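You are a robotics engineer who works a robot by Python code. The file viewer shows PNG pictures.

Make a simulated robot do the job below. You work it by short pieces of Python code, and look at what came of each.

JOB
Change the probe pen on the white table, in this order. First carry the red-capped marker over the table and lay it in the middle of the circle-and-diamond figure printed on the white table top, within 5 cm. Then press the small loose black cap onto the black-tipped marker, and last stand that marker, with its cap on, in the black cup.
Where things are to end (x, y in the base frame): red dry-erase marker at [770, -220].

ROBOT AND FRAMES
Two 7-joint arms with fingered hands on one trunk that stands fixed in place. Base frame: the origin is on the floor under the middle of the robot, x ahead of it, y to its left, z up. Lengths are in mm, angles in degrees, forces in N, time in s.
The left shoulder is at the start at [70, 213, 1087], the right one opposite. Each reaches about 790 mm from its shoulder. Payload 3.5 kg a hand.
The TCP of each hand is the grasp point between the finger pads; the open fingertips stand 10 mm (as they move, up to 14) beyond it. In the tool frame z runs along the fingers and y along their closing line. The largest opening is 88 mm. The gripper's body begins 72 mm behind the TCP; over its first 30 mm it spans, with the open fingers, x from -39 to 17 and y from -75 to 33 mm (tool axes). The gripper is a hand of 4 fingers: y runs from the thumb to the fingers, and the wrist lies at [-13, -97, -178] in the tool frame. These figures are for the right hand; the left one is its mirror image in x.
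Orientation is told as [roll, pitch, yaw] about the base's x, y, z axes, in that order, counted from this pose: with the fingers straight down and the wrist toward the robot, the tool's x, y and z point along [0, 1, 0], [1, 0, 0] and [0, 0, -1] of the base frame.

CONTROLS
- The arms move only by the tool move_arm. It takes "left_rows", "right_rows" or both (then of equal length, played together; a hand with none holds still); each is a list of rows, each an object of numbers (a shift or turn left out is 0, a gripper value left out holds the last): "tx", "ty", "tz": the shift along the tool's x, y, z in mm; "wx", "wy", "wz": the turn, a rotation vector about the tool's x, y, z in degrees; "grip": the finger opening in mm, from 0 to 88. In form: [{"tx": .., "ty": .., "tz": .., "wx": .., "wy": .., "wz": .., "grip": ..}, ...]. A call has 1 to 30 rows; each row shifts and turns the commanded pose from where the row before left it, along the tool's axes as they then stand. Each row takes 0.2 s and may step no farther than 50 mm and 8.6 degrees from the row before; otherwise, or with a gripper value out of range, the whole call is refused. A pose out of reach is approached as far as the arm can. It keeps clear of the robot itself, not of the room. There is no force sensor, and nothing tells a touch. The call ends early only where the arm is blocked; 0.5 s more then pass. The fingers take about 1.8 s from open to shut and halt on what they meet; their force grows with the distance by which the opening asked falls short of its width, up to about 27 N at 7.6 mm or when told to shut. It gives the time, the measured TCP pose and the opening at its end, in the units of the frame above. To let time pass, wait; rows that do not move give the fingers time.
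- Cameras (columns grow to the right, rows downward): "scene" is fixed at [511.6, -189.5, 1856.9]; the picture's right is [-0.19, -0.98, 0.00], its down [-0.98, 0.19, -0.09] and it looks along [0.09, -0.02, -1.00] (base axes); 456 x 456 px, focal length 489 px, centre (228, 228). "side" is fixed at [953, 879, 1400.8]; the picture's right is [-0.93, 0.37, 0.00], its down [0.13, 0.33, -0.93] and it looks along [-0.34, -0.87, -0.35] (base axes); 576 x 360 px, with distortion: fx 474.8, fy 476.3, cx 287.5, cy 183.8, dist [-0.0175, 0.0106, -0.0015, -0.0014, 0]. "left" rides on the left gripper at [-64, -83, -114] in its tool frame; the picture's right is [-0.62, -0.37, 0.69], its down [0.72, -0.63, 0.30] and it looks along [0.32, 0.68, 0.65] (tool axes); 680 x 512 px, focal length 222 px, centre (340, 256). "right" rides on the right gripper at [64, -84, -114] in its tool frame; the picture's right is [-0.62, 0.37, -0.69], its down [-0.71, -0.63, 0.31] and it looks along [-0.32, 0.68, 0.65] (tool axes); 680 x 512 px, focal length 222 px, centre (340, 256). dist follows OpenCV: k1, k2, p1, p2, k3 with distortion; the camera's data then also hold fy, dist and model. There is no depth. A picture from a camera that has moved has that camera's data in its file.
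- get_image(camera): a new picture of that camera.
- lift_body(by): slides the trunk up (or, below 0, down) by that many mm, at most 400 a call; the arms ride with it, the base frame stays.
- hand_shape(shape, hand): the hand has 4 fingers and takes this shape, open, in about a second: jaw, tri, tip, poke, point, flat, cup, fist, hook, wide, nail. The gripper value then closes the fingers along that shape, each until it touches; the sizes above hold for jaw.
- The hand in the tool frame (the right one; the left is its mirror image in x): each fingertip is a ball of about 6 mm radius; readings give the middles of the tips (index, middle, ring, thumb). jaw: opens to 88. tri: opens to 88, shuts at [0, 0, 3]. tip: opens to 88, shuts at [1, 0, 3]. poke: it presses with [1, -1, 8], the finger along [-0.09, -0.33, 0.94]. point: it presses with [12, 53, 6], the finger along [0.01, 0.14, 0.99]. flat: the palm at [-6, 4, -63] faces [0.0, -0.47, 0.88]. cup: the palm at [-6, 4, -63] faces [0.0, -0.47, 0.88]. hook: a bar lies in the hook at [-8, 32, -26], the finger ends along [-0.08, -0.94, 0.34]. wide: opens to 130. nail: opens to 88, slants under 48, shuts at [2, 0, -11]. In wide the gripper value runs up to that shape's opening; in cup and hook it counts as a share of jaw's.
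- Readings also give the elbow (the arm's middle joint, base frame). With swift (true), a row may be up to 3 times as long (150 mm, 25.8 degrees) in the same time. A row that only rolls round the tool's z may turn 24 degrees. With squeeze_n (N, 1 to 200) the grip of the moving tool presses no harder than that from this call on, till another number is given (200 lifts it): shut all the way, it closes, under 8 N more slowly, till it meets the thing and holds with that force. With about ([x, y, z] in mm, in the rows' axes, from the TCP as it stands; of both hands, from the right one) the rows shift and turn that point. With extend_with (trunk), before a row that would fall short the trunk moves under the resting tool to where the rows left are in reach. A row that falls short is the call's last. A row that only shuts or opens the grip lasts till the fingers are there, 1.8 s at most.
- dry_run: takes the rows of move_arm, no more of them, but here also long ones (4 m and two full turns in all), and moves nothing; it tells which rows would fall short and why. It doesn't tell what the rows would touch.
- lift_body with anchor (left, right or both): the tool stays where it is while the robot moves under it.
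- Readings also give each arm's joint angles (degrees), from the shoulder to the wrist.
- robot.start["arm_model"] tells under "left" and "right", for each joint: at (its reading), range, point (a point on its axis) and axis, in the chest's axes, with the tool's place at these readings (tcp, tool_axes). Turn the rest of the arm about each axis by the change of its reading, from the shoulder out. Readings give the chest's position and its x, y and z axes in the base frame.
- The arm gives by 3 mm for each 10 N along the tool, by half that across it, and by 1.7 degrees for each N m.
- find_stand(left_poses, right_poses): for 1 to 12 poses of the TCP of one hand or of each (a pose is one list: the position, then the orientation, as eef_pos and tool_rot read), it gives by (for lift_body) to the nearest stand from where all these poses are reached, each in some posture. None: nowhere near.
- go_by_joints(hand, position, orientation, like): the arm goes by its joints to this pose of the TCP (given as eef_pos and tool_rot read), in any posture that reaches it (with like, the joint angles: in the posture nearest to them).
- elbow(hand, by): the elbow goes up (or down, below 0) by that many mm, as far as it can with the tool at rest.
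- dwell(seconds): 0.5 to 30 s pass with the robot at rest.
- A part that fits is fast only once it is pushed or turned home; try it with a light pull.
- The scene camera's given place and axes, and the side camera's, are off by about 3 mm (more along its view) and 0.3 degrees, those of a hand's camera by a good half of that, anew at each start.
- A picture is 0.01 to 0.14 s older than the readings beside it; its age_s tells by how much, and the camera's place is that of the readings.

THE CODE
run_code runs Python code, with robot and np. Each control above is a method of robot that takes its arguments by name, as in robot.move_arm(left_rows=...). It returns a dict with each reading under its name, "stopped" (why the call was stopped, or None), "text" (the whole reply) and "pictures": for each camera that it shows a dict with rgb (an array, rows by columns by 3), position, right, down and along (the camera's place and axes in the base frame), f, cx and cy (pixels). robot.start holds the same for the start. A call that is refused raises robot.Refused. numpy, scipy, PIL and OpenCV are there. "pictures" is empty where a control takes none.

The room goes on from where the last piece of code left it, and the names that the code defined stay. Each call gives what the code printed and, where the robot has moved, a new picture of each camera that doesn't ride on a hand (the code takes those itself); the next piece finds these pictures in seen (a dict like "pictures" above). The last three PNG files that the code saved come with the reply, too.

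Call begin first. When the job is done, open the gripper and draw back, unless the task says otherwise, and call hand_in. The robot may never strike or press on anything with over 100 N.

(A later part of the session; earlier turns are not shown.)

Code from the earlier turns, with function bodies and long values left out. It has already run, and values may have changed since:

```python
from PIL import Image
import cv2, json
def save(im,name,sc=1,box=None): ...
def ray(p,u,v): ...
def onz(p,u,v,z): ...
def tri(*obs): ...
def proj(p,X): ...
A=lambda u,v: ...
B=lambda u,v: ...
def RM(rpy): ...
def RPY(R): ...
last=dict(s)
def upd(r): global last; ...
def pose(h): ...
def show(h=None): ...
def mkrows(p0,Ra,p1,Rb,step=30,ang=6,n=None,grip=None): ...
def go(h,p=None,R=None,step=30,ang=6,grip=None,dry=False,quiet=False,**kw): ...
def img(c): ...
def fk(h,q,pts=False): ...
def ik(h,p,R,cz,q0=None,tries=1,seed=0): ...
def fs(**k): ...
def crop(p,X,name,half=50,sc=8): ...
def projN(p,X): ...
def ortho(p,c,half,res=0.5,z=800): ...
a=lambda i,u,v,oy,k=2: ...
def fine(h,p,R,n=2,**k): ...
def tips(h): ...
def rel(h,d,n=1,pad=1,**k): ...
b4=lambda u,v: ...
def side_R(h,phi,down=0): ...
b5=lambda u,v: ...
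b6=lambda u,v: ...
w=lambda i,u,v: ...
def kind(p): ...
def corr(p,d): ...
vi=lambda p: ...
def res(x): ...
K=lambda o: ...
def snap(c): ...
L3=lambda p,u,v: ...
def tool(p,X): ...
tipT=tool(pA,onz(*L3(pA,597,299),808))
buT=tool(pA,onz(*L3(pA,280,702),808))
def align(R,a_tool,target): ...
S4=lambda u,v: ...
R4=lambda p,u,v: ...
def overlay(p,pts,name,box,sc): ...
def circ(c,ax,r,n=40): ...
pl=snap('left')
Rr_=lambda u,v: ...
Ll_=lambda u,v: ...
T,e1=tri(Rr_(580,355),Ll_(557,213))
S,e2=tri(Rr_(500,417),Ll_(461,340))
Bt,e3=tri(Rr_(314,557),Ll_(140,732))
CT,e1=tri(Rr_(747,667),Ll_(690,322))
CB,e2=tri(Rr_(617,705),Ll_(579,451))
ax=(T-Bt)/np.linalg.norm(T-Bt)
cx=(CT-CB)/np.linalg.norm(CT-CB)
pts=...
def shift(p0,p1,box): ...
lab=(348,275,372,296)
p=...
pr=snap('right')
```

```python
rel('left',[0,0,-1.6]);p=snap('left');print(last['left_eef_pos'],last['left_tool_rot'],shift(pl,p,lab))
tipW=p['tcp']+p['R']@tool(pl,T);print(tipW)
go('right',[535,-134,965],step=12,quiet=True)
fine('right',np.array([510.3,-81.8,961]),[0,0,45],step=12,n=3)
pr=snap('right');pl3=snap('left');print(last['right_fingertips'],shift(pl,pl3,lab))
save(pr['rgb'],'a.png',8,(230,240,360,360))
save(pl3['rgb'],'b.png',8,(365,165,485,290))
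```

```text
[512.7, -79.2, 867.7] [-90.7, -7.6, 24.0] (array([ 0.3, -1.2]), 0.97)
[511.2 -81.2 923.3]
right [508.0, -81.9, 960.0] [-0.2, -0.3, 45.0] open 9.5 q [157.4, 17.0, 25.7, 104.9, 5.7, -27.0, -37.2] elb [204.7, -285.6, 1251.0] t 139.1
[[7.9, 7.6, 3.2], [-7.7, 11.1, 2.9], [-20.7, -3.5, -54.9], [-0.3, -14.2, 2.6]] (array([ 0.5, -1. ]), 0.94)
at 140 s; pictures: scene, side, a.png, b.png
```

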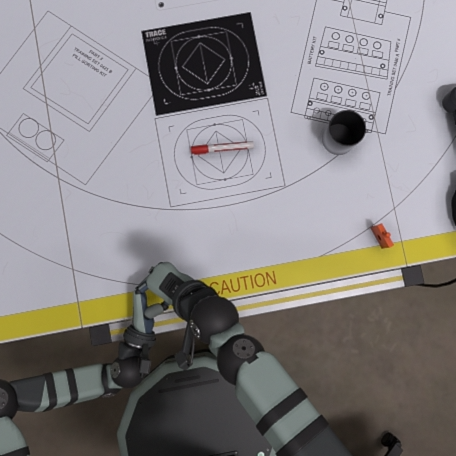

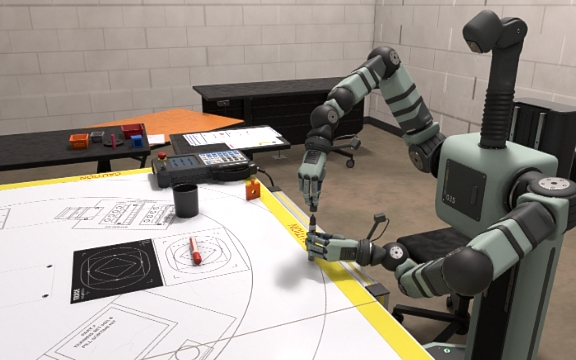

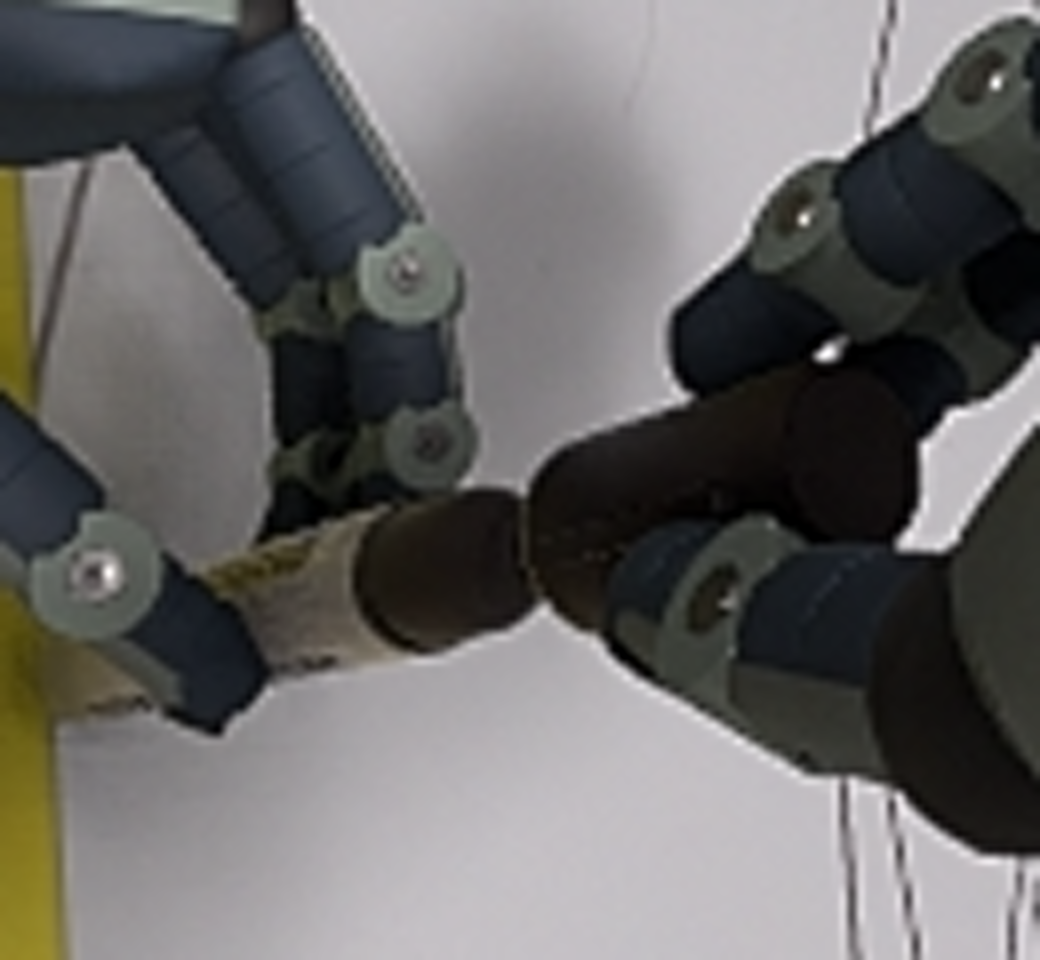

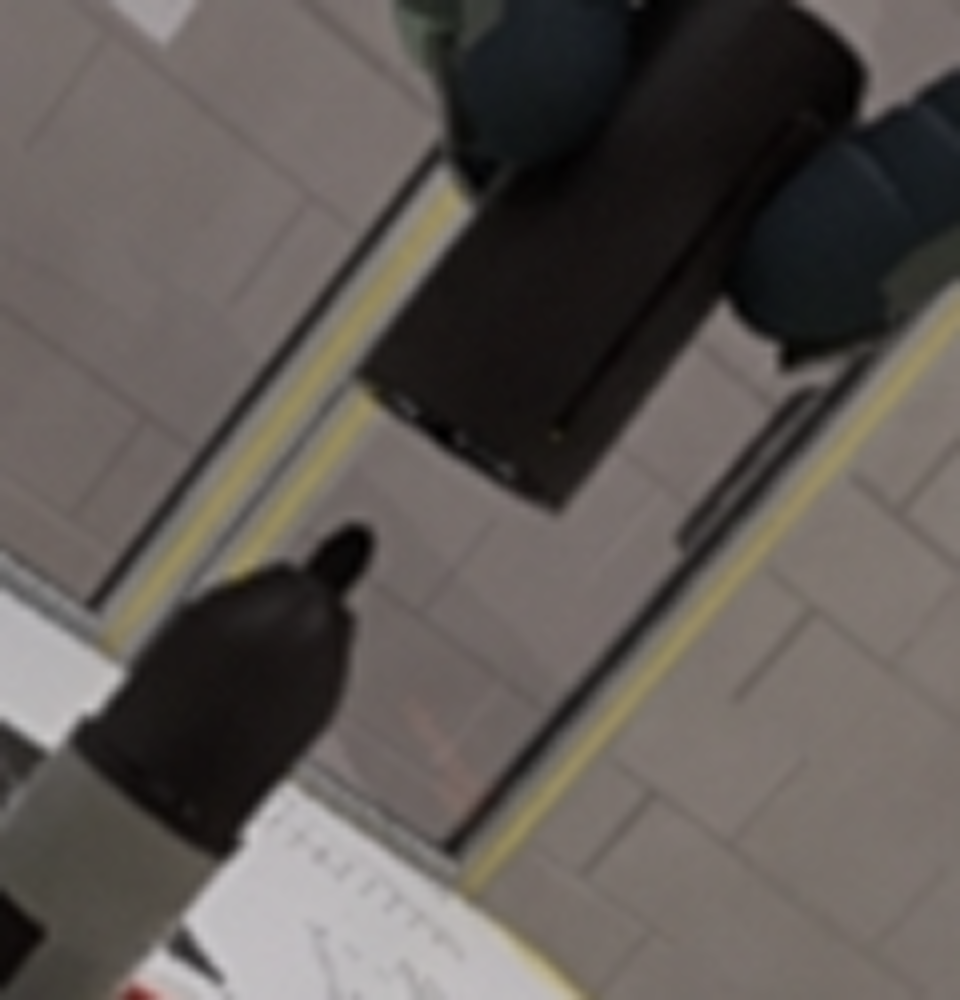

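```python
def mk(p,x0,y0,k): return lambda u,v:(p,x0+(u+.5)/k-.5,y0+(v+.5)/k-.5)
r8=mk(pr,230,240,8);l8=mk(pl3,365,165,8)
CT,e1=tri(r8(853,453),l8(790,42));CB,e2=tri(r8(607,534),l8(459,446));S,e3=tri(r8(416,577),l8(150,797))
print(CT,e1,CB,e2,S,e3,tool(pr,CT),tool(pr,CB))
o,d=ray(*l8(364,528));T2=o+d*((S[:2]-o[:2])@d[:2])/(d[:2]@d[:2]);print('tip',T2, 'by left pose',pl3['tcp']+pl3['R']@tool(pl,T))
cx=(CT-CB)/np.linalg.norm(CT-CB);print(cx*100)
up=[0,0,1]
pts=[(circ(S,up,7.7),(0,255,0)),(circ(S-[0,0,98],up,7.5),(0,255,0)),(S+np.array([[0,0,z] for z in range(0,70,3)]),(255,0,0)),(circ(CT,cx,8),(0,255,0)),(circ(CB,cx,9.3),(0,255,0))]
overlay(pr,pts,'a.png',(210,240,360,360),7);overlay(pl3,pts,'b.png',(360,150,490,290),7)
```

```text
[508.6 -83.  970.5] [0.2, 0.2] [509.6 -83.7 934.9] [0.4, 0.4] [510.6 -82.6 898.7] [0.8, 0.8] [ -1.3  -0.3 -10.5] [-2.5 -0.2 25.1]
tip [510.9 -82.  926.1] by left pose [511.1 -81.2 923.2]
[-2.9  2.  99.9]
at 140 s; pictures: a.png, b.png
```

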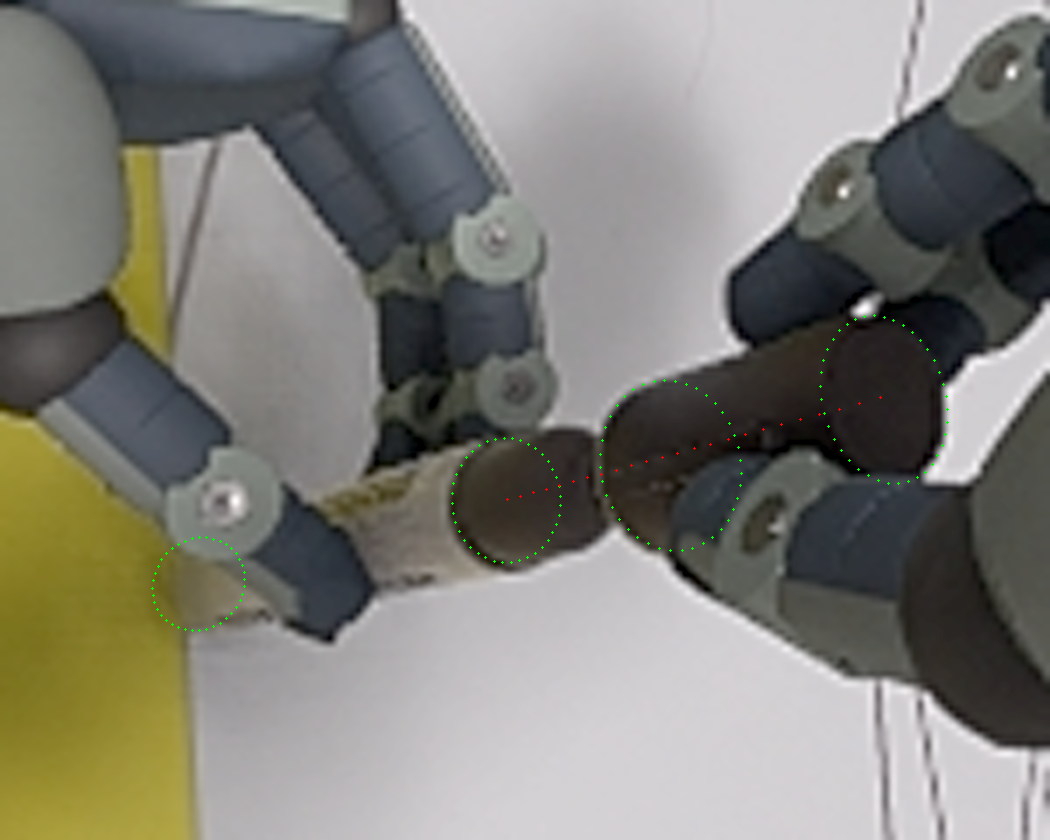

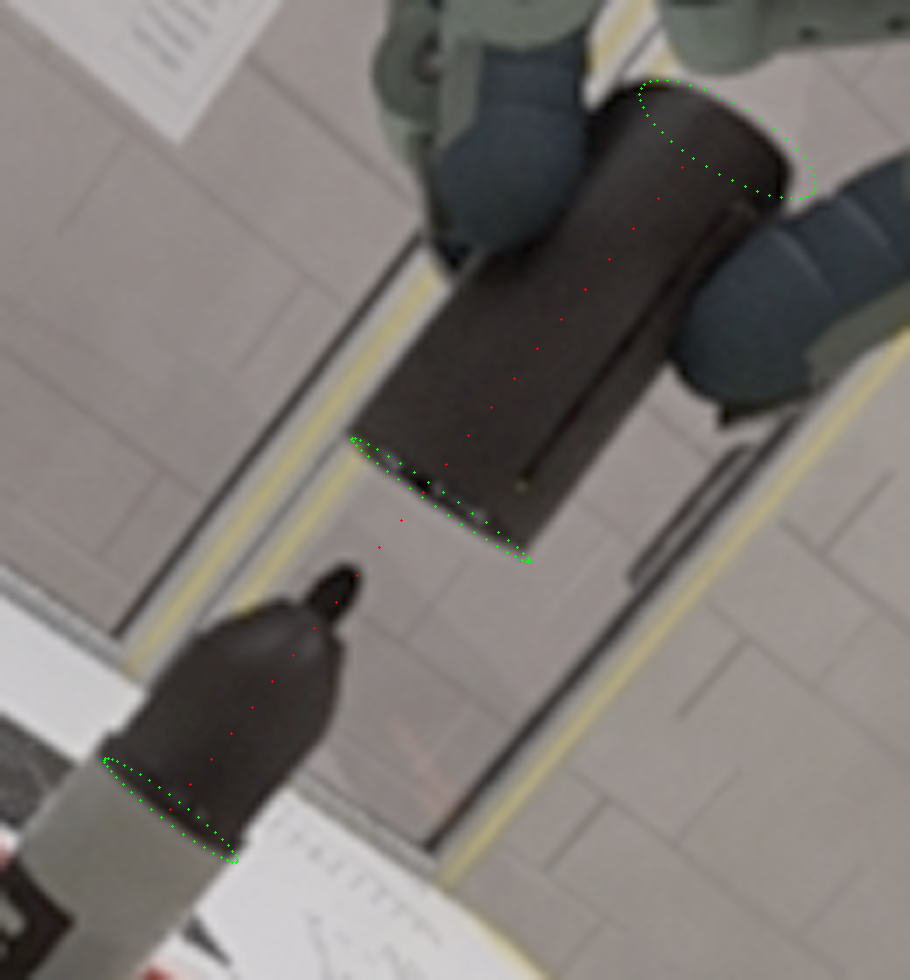

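```python
def look(tag=''):
    global pr,pl3
    pr=snap('right');pl3=snap('left')
    print(tag,last['right_eef_pos'],last['right_tool_rot'],last['right_fingertips'],'L',last['left_eef_pos'],shift(pl,pl3,lab))
    overlay(pr,[],'a.png',(210,240,360,360),7);overlay(pl3,[],'b.png',(345,165,485,305),7)
rel('right',[1.2,1.4,0],n=1)
rel('right',[0,0,-15],n=5)
look()
```

```text
[508.8, -80.5, 945.7] [0.3, 0.1, 45.0] [[8.6, 9.3, 4.1], [-7.7, 11.1, 2.9], [-20.7, -3.5, -54.9], [0.7, -13.0, 2.0]] L [512.7, -79.1, 867.9] (array([ 0.2, -0.8]), 0.89)
at 143 s; pictures: scene, side, a.png, b.png
```

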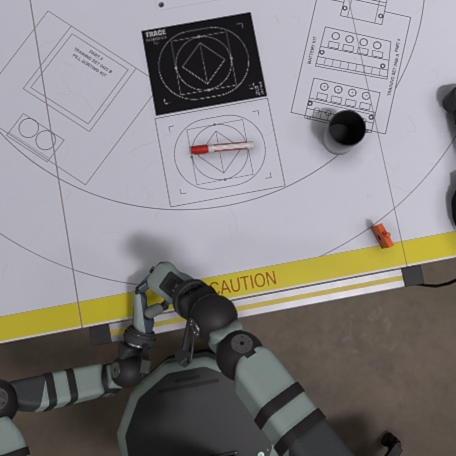

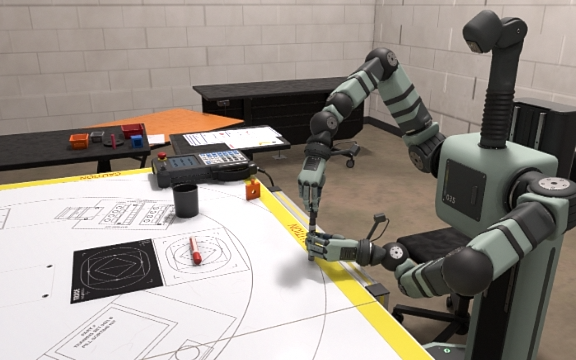

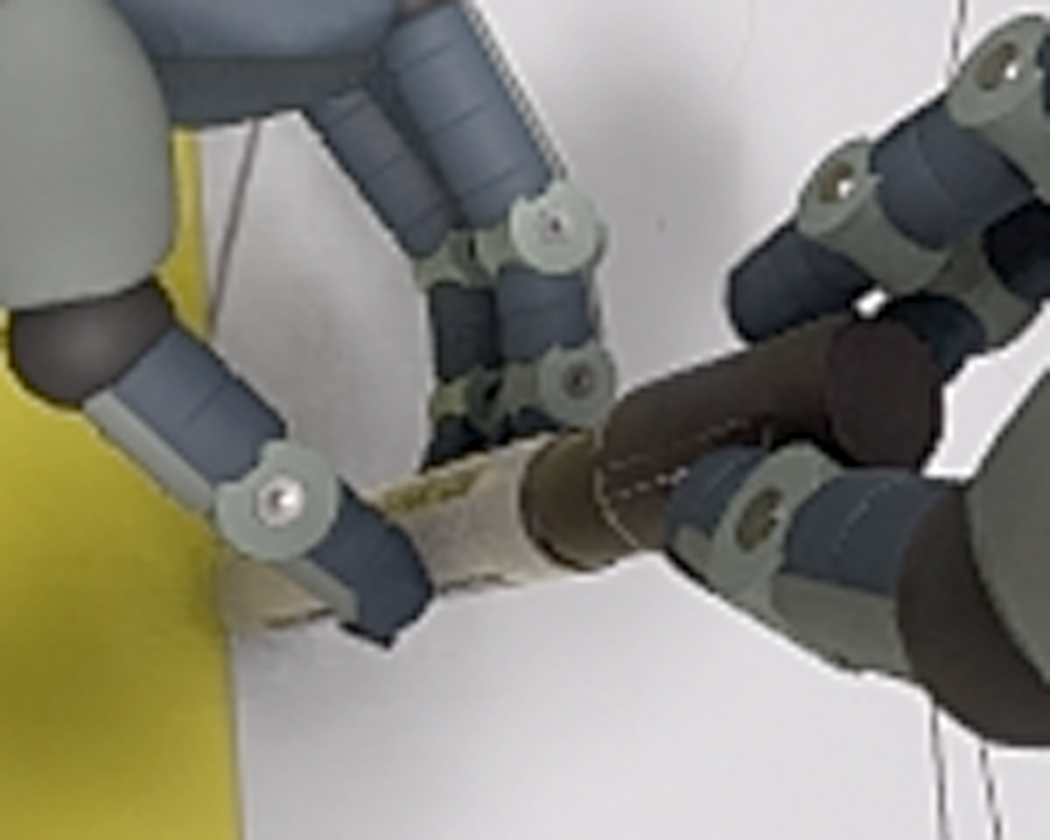

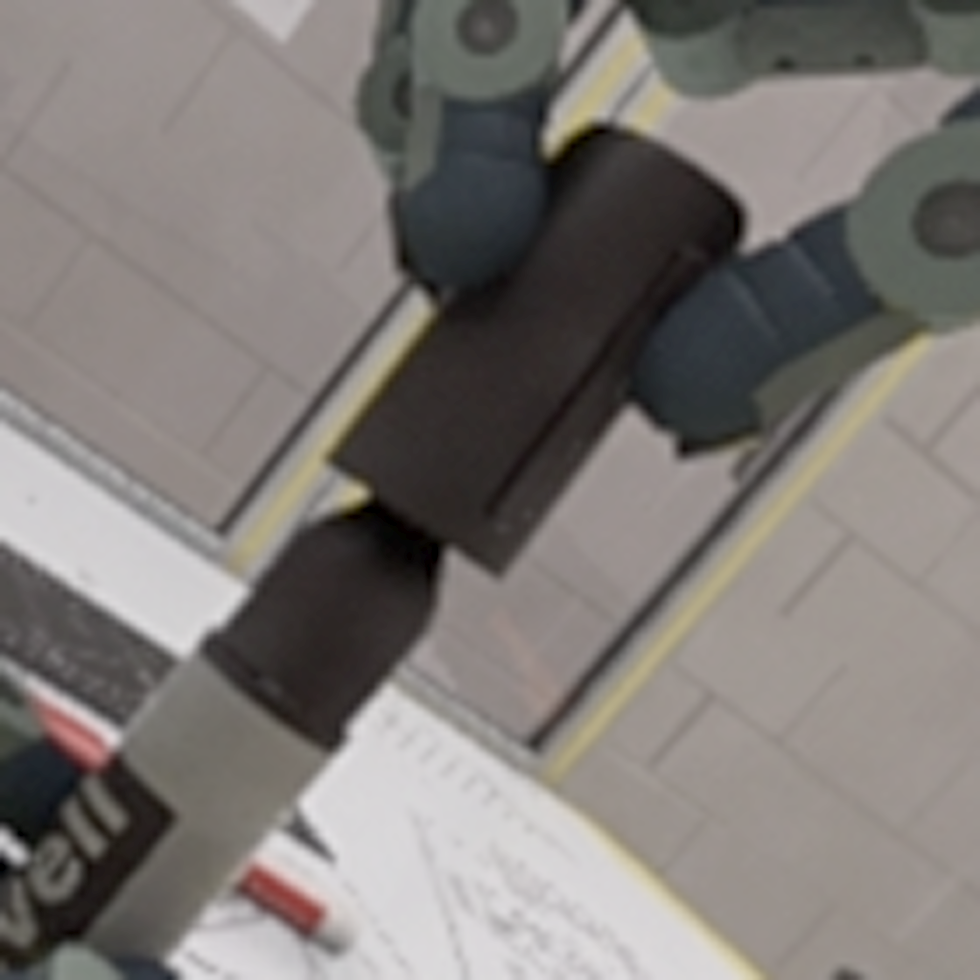

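```python
r7=mk(pr,210,240,7);l7=mk(pl3,345,165,7)
CB,e2=tri(r7(672,467),l7(416,517));S,e3=tri(r7(578,503),l7(272,693));CT,e1=tri(r7(882,392),l7(676,170))
print(CB,e2,S,e3,CT,e1)
d=np.clip((S-CB)[:2],-1.5,1.5)*0.8;print(d)
rel('right',[d[0],d[1],0],n=1)
rel('right',[0,0,-10],n=5)
look()
```

```text
[509.7 -81.5 920.1] [0.2, 0.2] [511.1 -82.3 899.3] [0.6, 0.6] [509.  -79.9 955.5] [0.1, 0.1]
[ 1.1 -0.7]
 [510.4, -79.3, 936.5] [0.3, 0.1, 45.0] [[8.6, 9.3, 4.1], [-7.7, 11.1, 2.9], [-20.7, -3.5, -54.9], [0.7, -13.0, 2.0]] L [512.6, -79.1, 867.9] (array([ 0.2, -0.8]), 0.89)
at 146 s; pictures: scene, side, a.png, b.png
```

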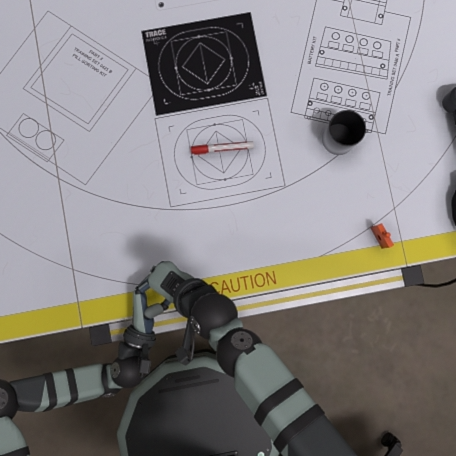

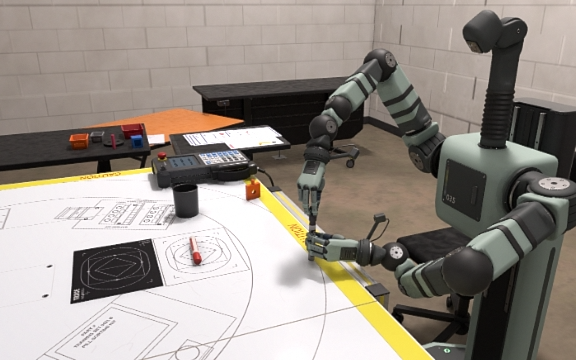

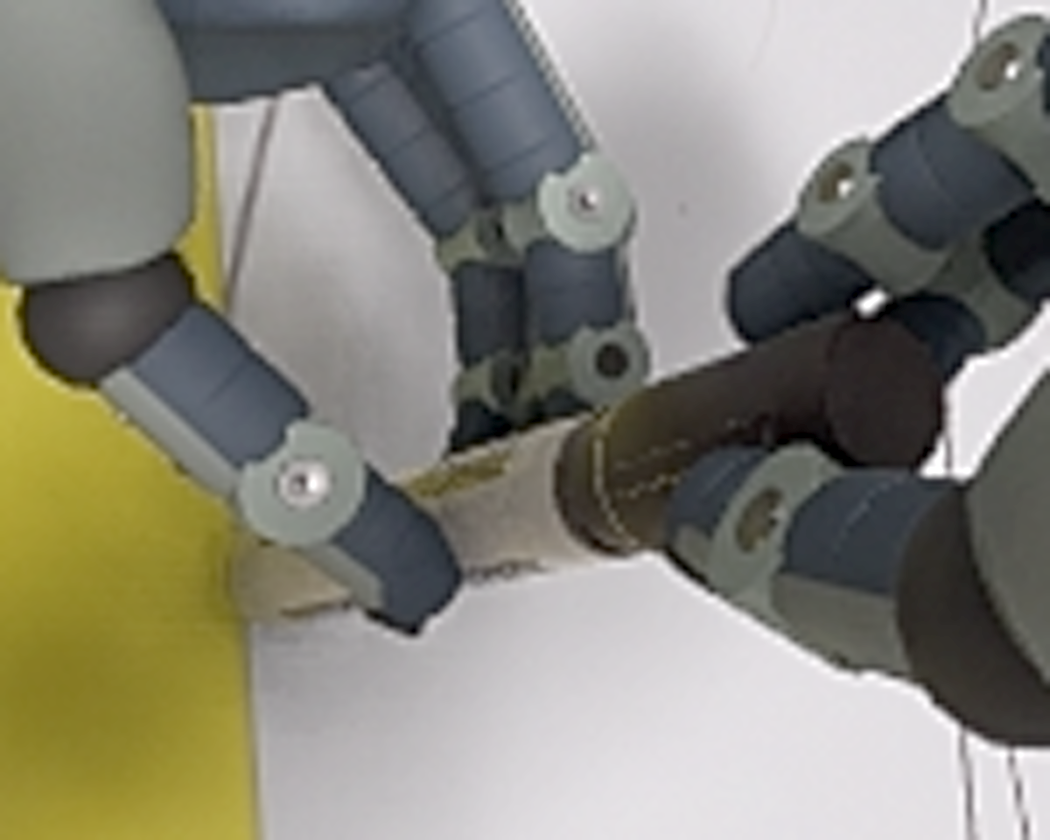

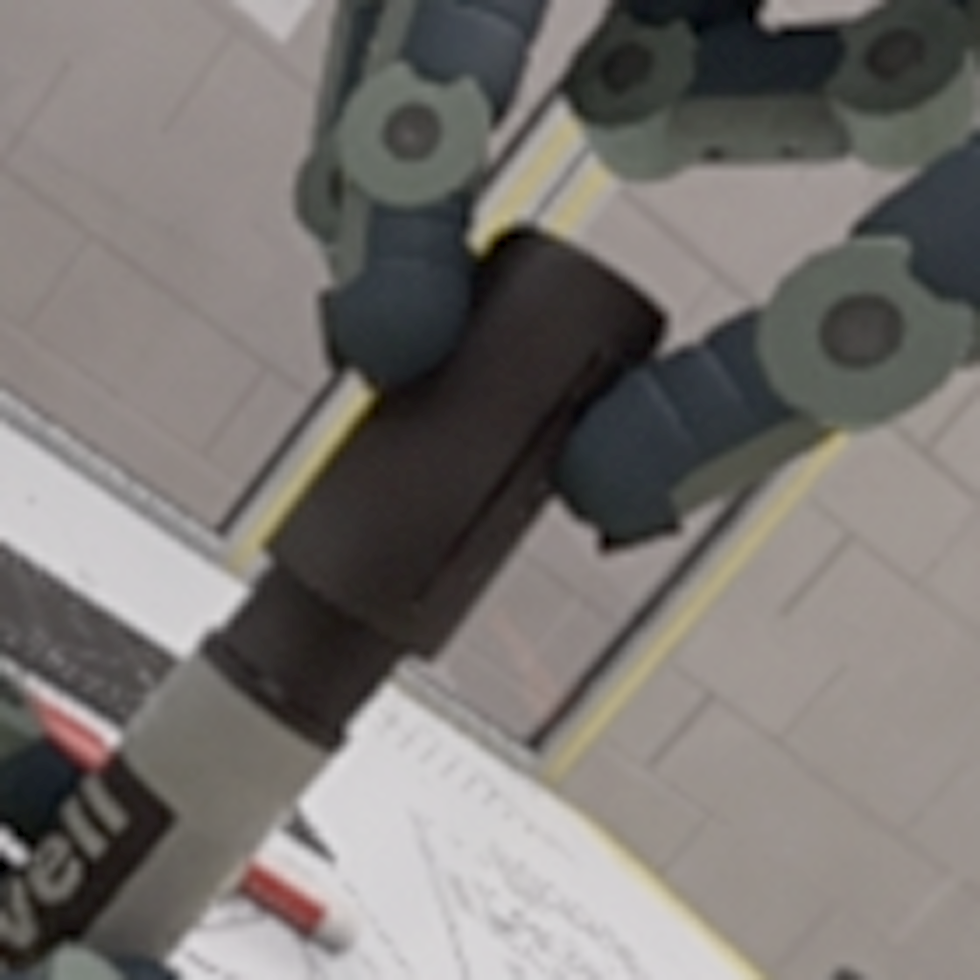

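```python
p_,R_=pose('right');wv=R_.T@np.array([1.8,0.8,0])
upd(robot.move_arm(right_rows=[dict(wx=float(wv[0]),wy=float(wv[1]),wz=float(wv[2])),{}],about=[0,0,25]))
rel('right',[0,0,-7],n=5)
look()
```

```text
[509.6, -80.9, 928.7] [2.0, -0.7, 44.8] [[8.6, 9.3, 4.1], [-7.6, 11.4, 3.6], [-20.7, -3.5, -54.9], [0.7, -13.0, 2.0]] L [512.7, -79.0, 867.5] (array([ 0.7, -1.2]), 0.94)
at 150 s; pictures: scene, side, a.png, b.png
```

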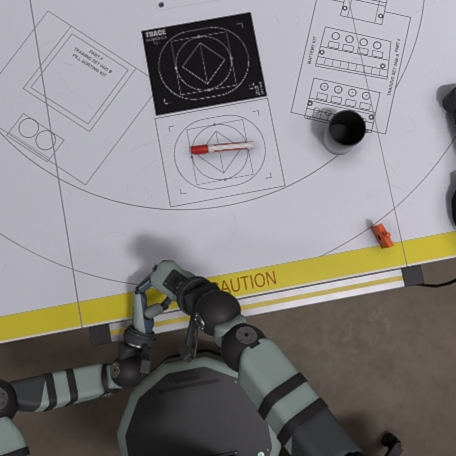

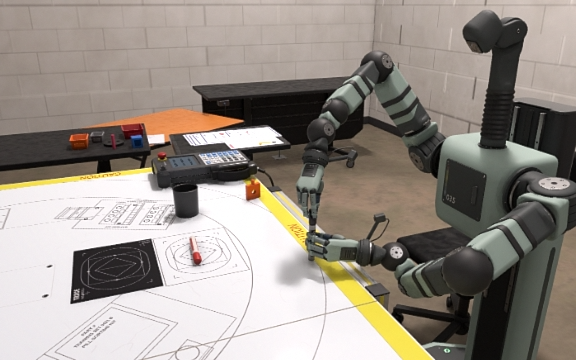

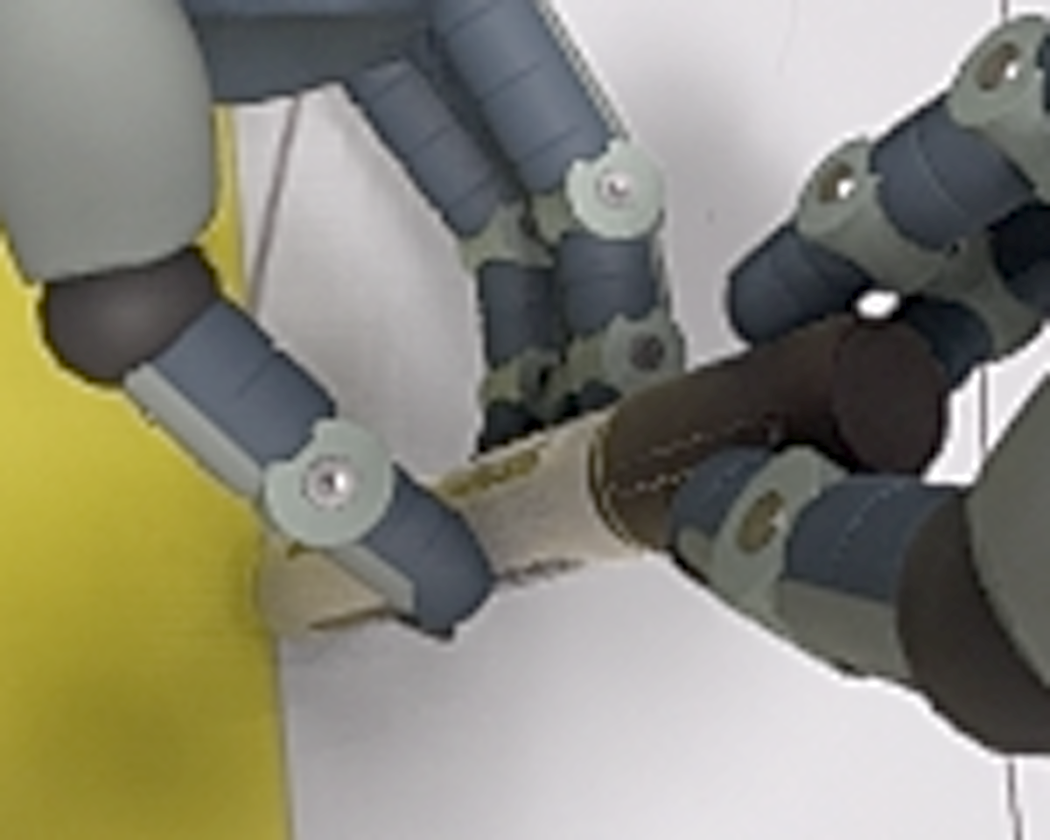

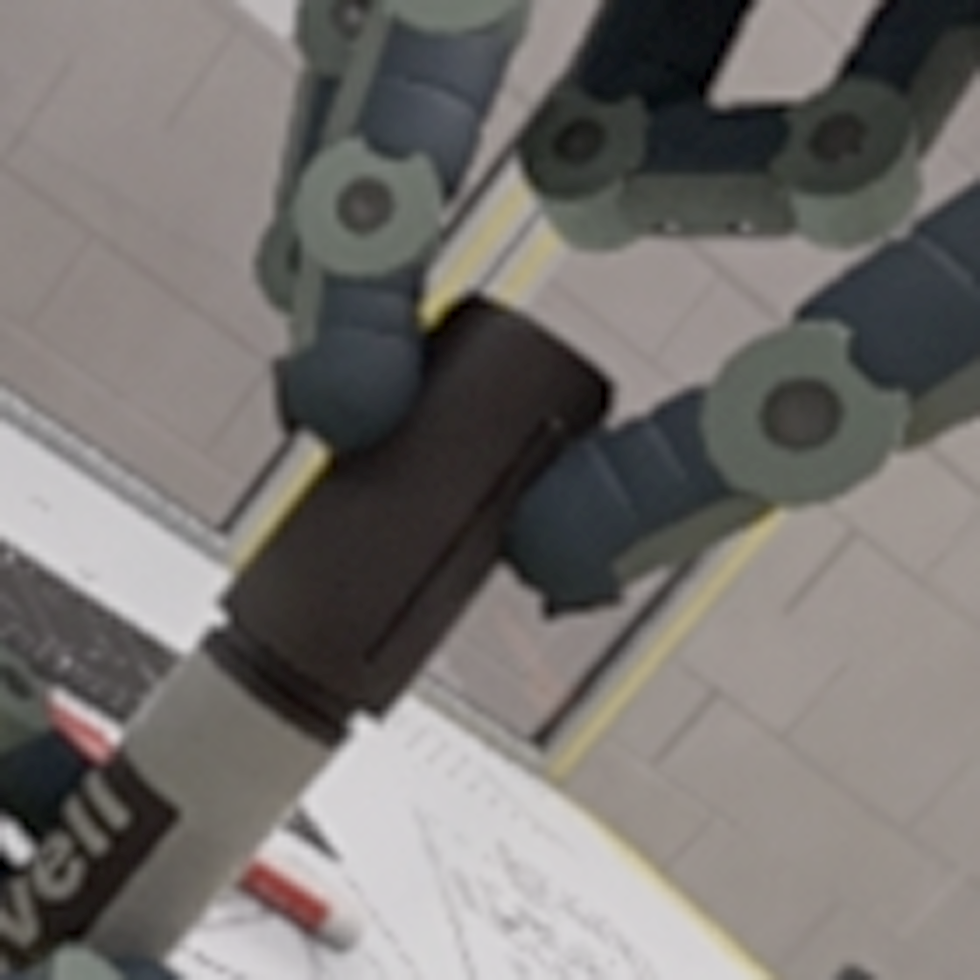

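```python
upd(robot.move_arm(right_rows=[{'grip':0},{}],squeeze_n=20))
rel('right',[0,0,-4],n=4)
look()
```

```text
[512.0, -79.8, 925.2] [1.9, -0.8, 44.8] [[7.7, 7.7, 3.7], [-7.3, 10.6, 3.5], [-20.7, -3.5, -54.9], [-0.1, -12.9, 2.0]] L [512.8, -78.8, 867.3] (array([ 0.5, -1.7]), 0.93)
at 153 s; pictures: scene, side, a.png, b.png
```

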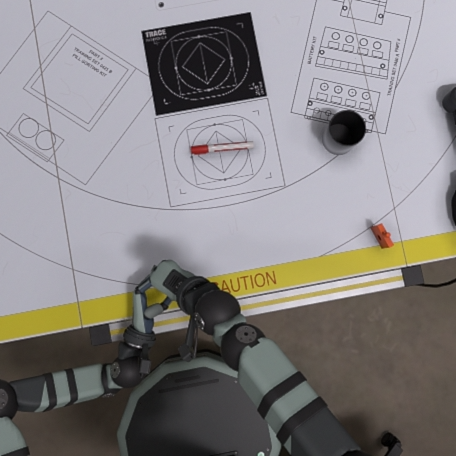

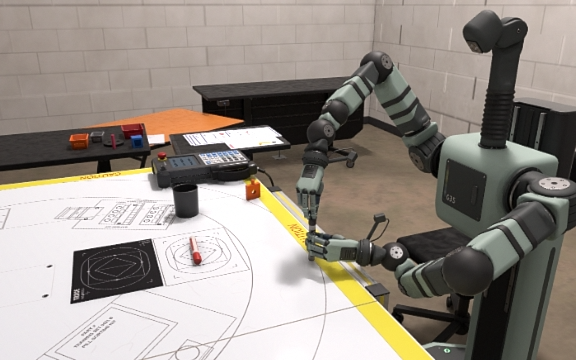

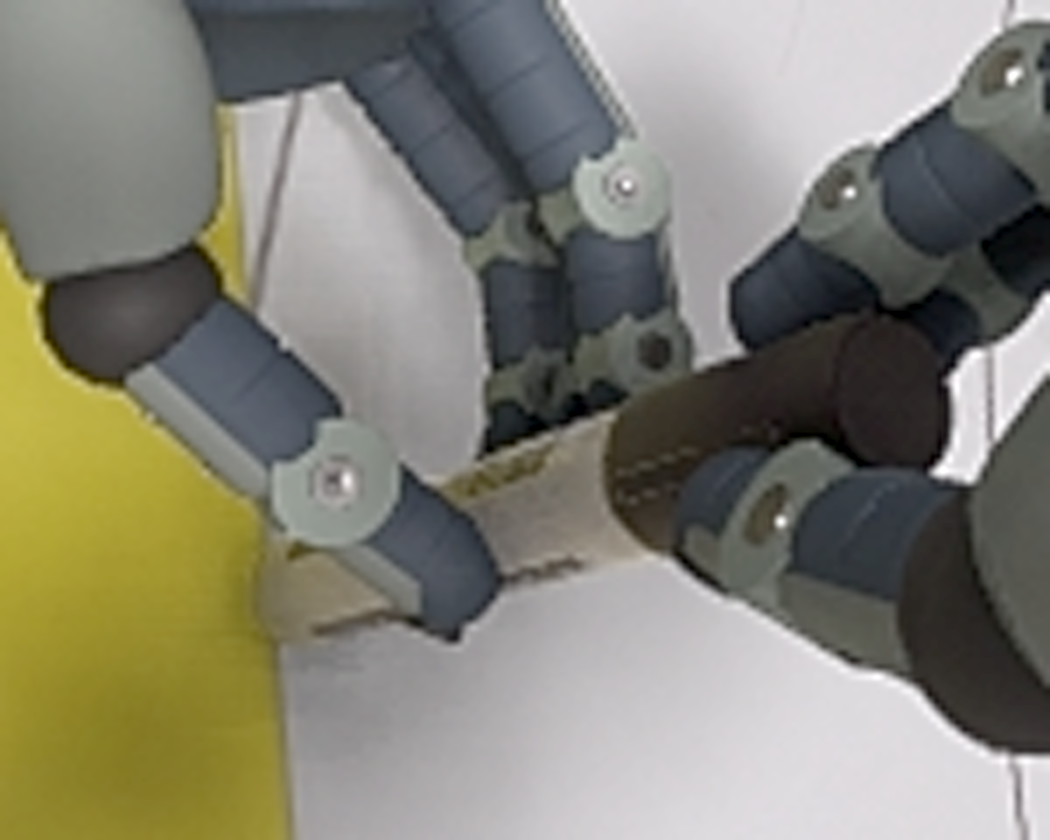

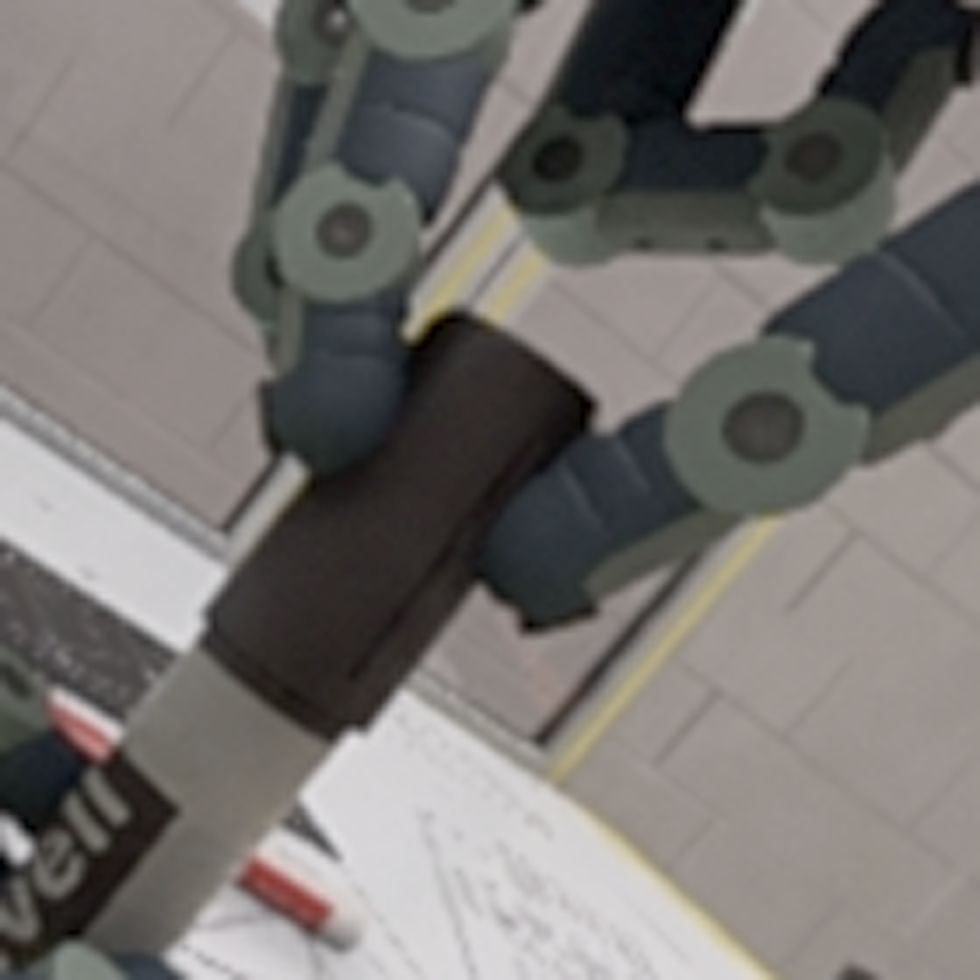

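```python
plA=pl3
rel('right',[-0.5,0,-4],n=4)
look()
```

```text
[510.8, -79.4, 925.3] [1.8, -1.1, 45.0] [[7.7, 7.7, 3.7], [-6.6, 10.6, 2.2], [-20.7, -3.5, -54.9], [-0.1, -12.9, 2.0]] L [512.5, -79.0, 867.7] (array([ 0. , -1.5]), 0.82)
at 155 s; pictures: scene, side, a.png, b.png
```

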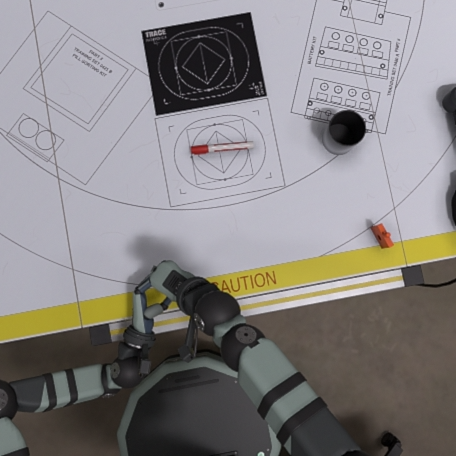

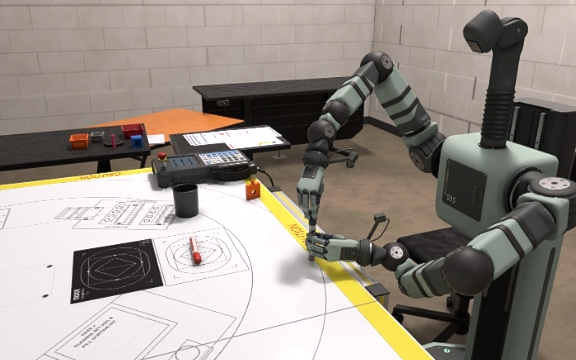

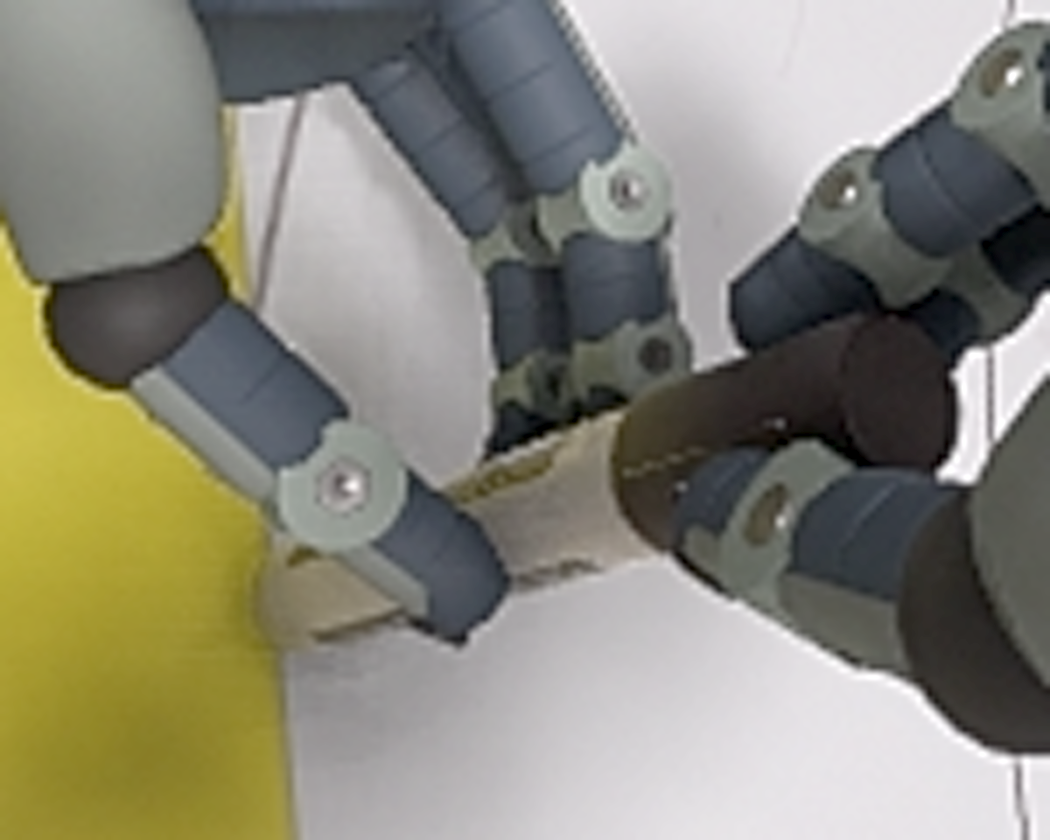

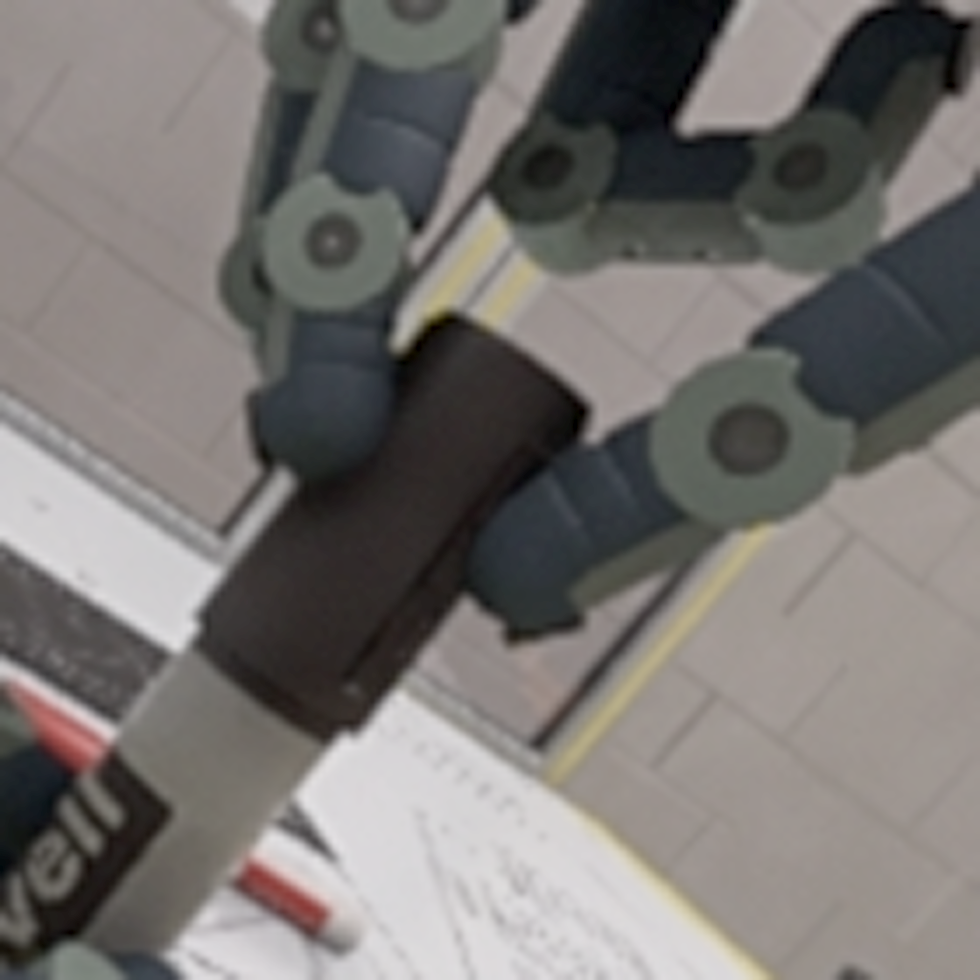

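```python
rel('right',[-0.5,-0.4,-3],n=3)
look('pressed'); pP=pl3
rel('right',[0.5,0,7.5],n=4)
look('eased'); pE=pl3
upd(robot.move_arm(right_rows=[{'grip':0},{},{}],squeeze_n=2))
rel('right',[0,0,4],n=4)
look('pulled'); pU=pl3
ims=[]
for p in (plA,pP,pE,pU):
    im=cv2.resize(p['rgb'][200:290,360:445],None,fx=6,fy=6,interpolation=cv2.INTER_CUBIC);ims.append((255*(im/255.)**0.6).astype(np.uint8))
Image.fromarray(np.vstack([np.hstack(ims[:2]),np.hstack(ims[2:])])).save('c.png')
```

```text
pressed [510.1, -80.1, 923.2] [1.9, -1.1, 45.0] [[9.3, 5.6, 3.9], [-7.9, 10.9, 2.8], [-20.7, -3.5, -54.9], [0.5, -11.6, 2.0]] L [512.4, -79.1, 867.7] (array([ 0. , -1.5]), 0.82)
eased [510.0, -79.7, 924.7] [2.0, -0.8, 45.0] [[8.1, 7.2, 2.9], [-8.7, 12.1, 2.7], [-20.7, -3.5, -54.9], [0.5, -11.6, 2.0]] L [512.6, -79.4, 867.3] (array([ 0.2, -1.8]), 0.92)
pulled [509.1, -81.9, 926.3] [2.0, -0.6, 44.8] [[6.9, 8.5, 2.8], [-6.7, 12.2, 4.7], [-20.8, -4.6, -50.1], [0.1, -14.3, 2.2]] L [512.7, -79.4, 867.2] (array([ 0.3, -1.8]), 0.93)
at 162 s; pictures: scene, side, a.png, b.png, c.png
```

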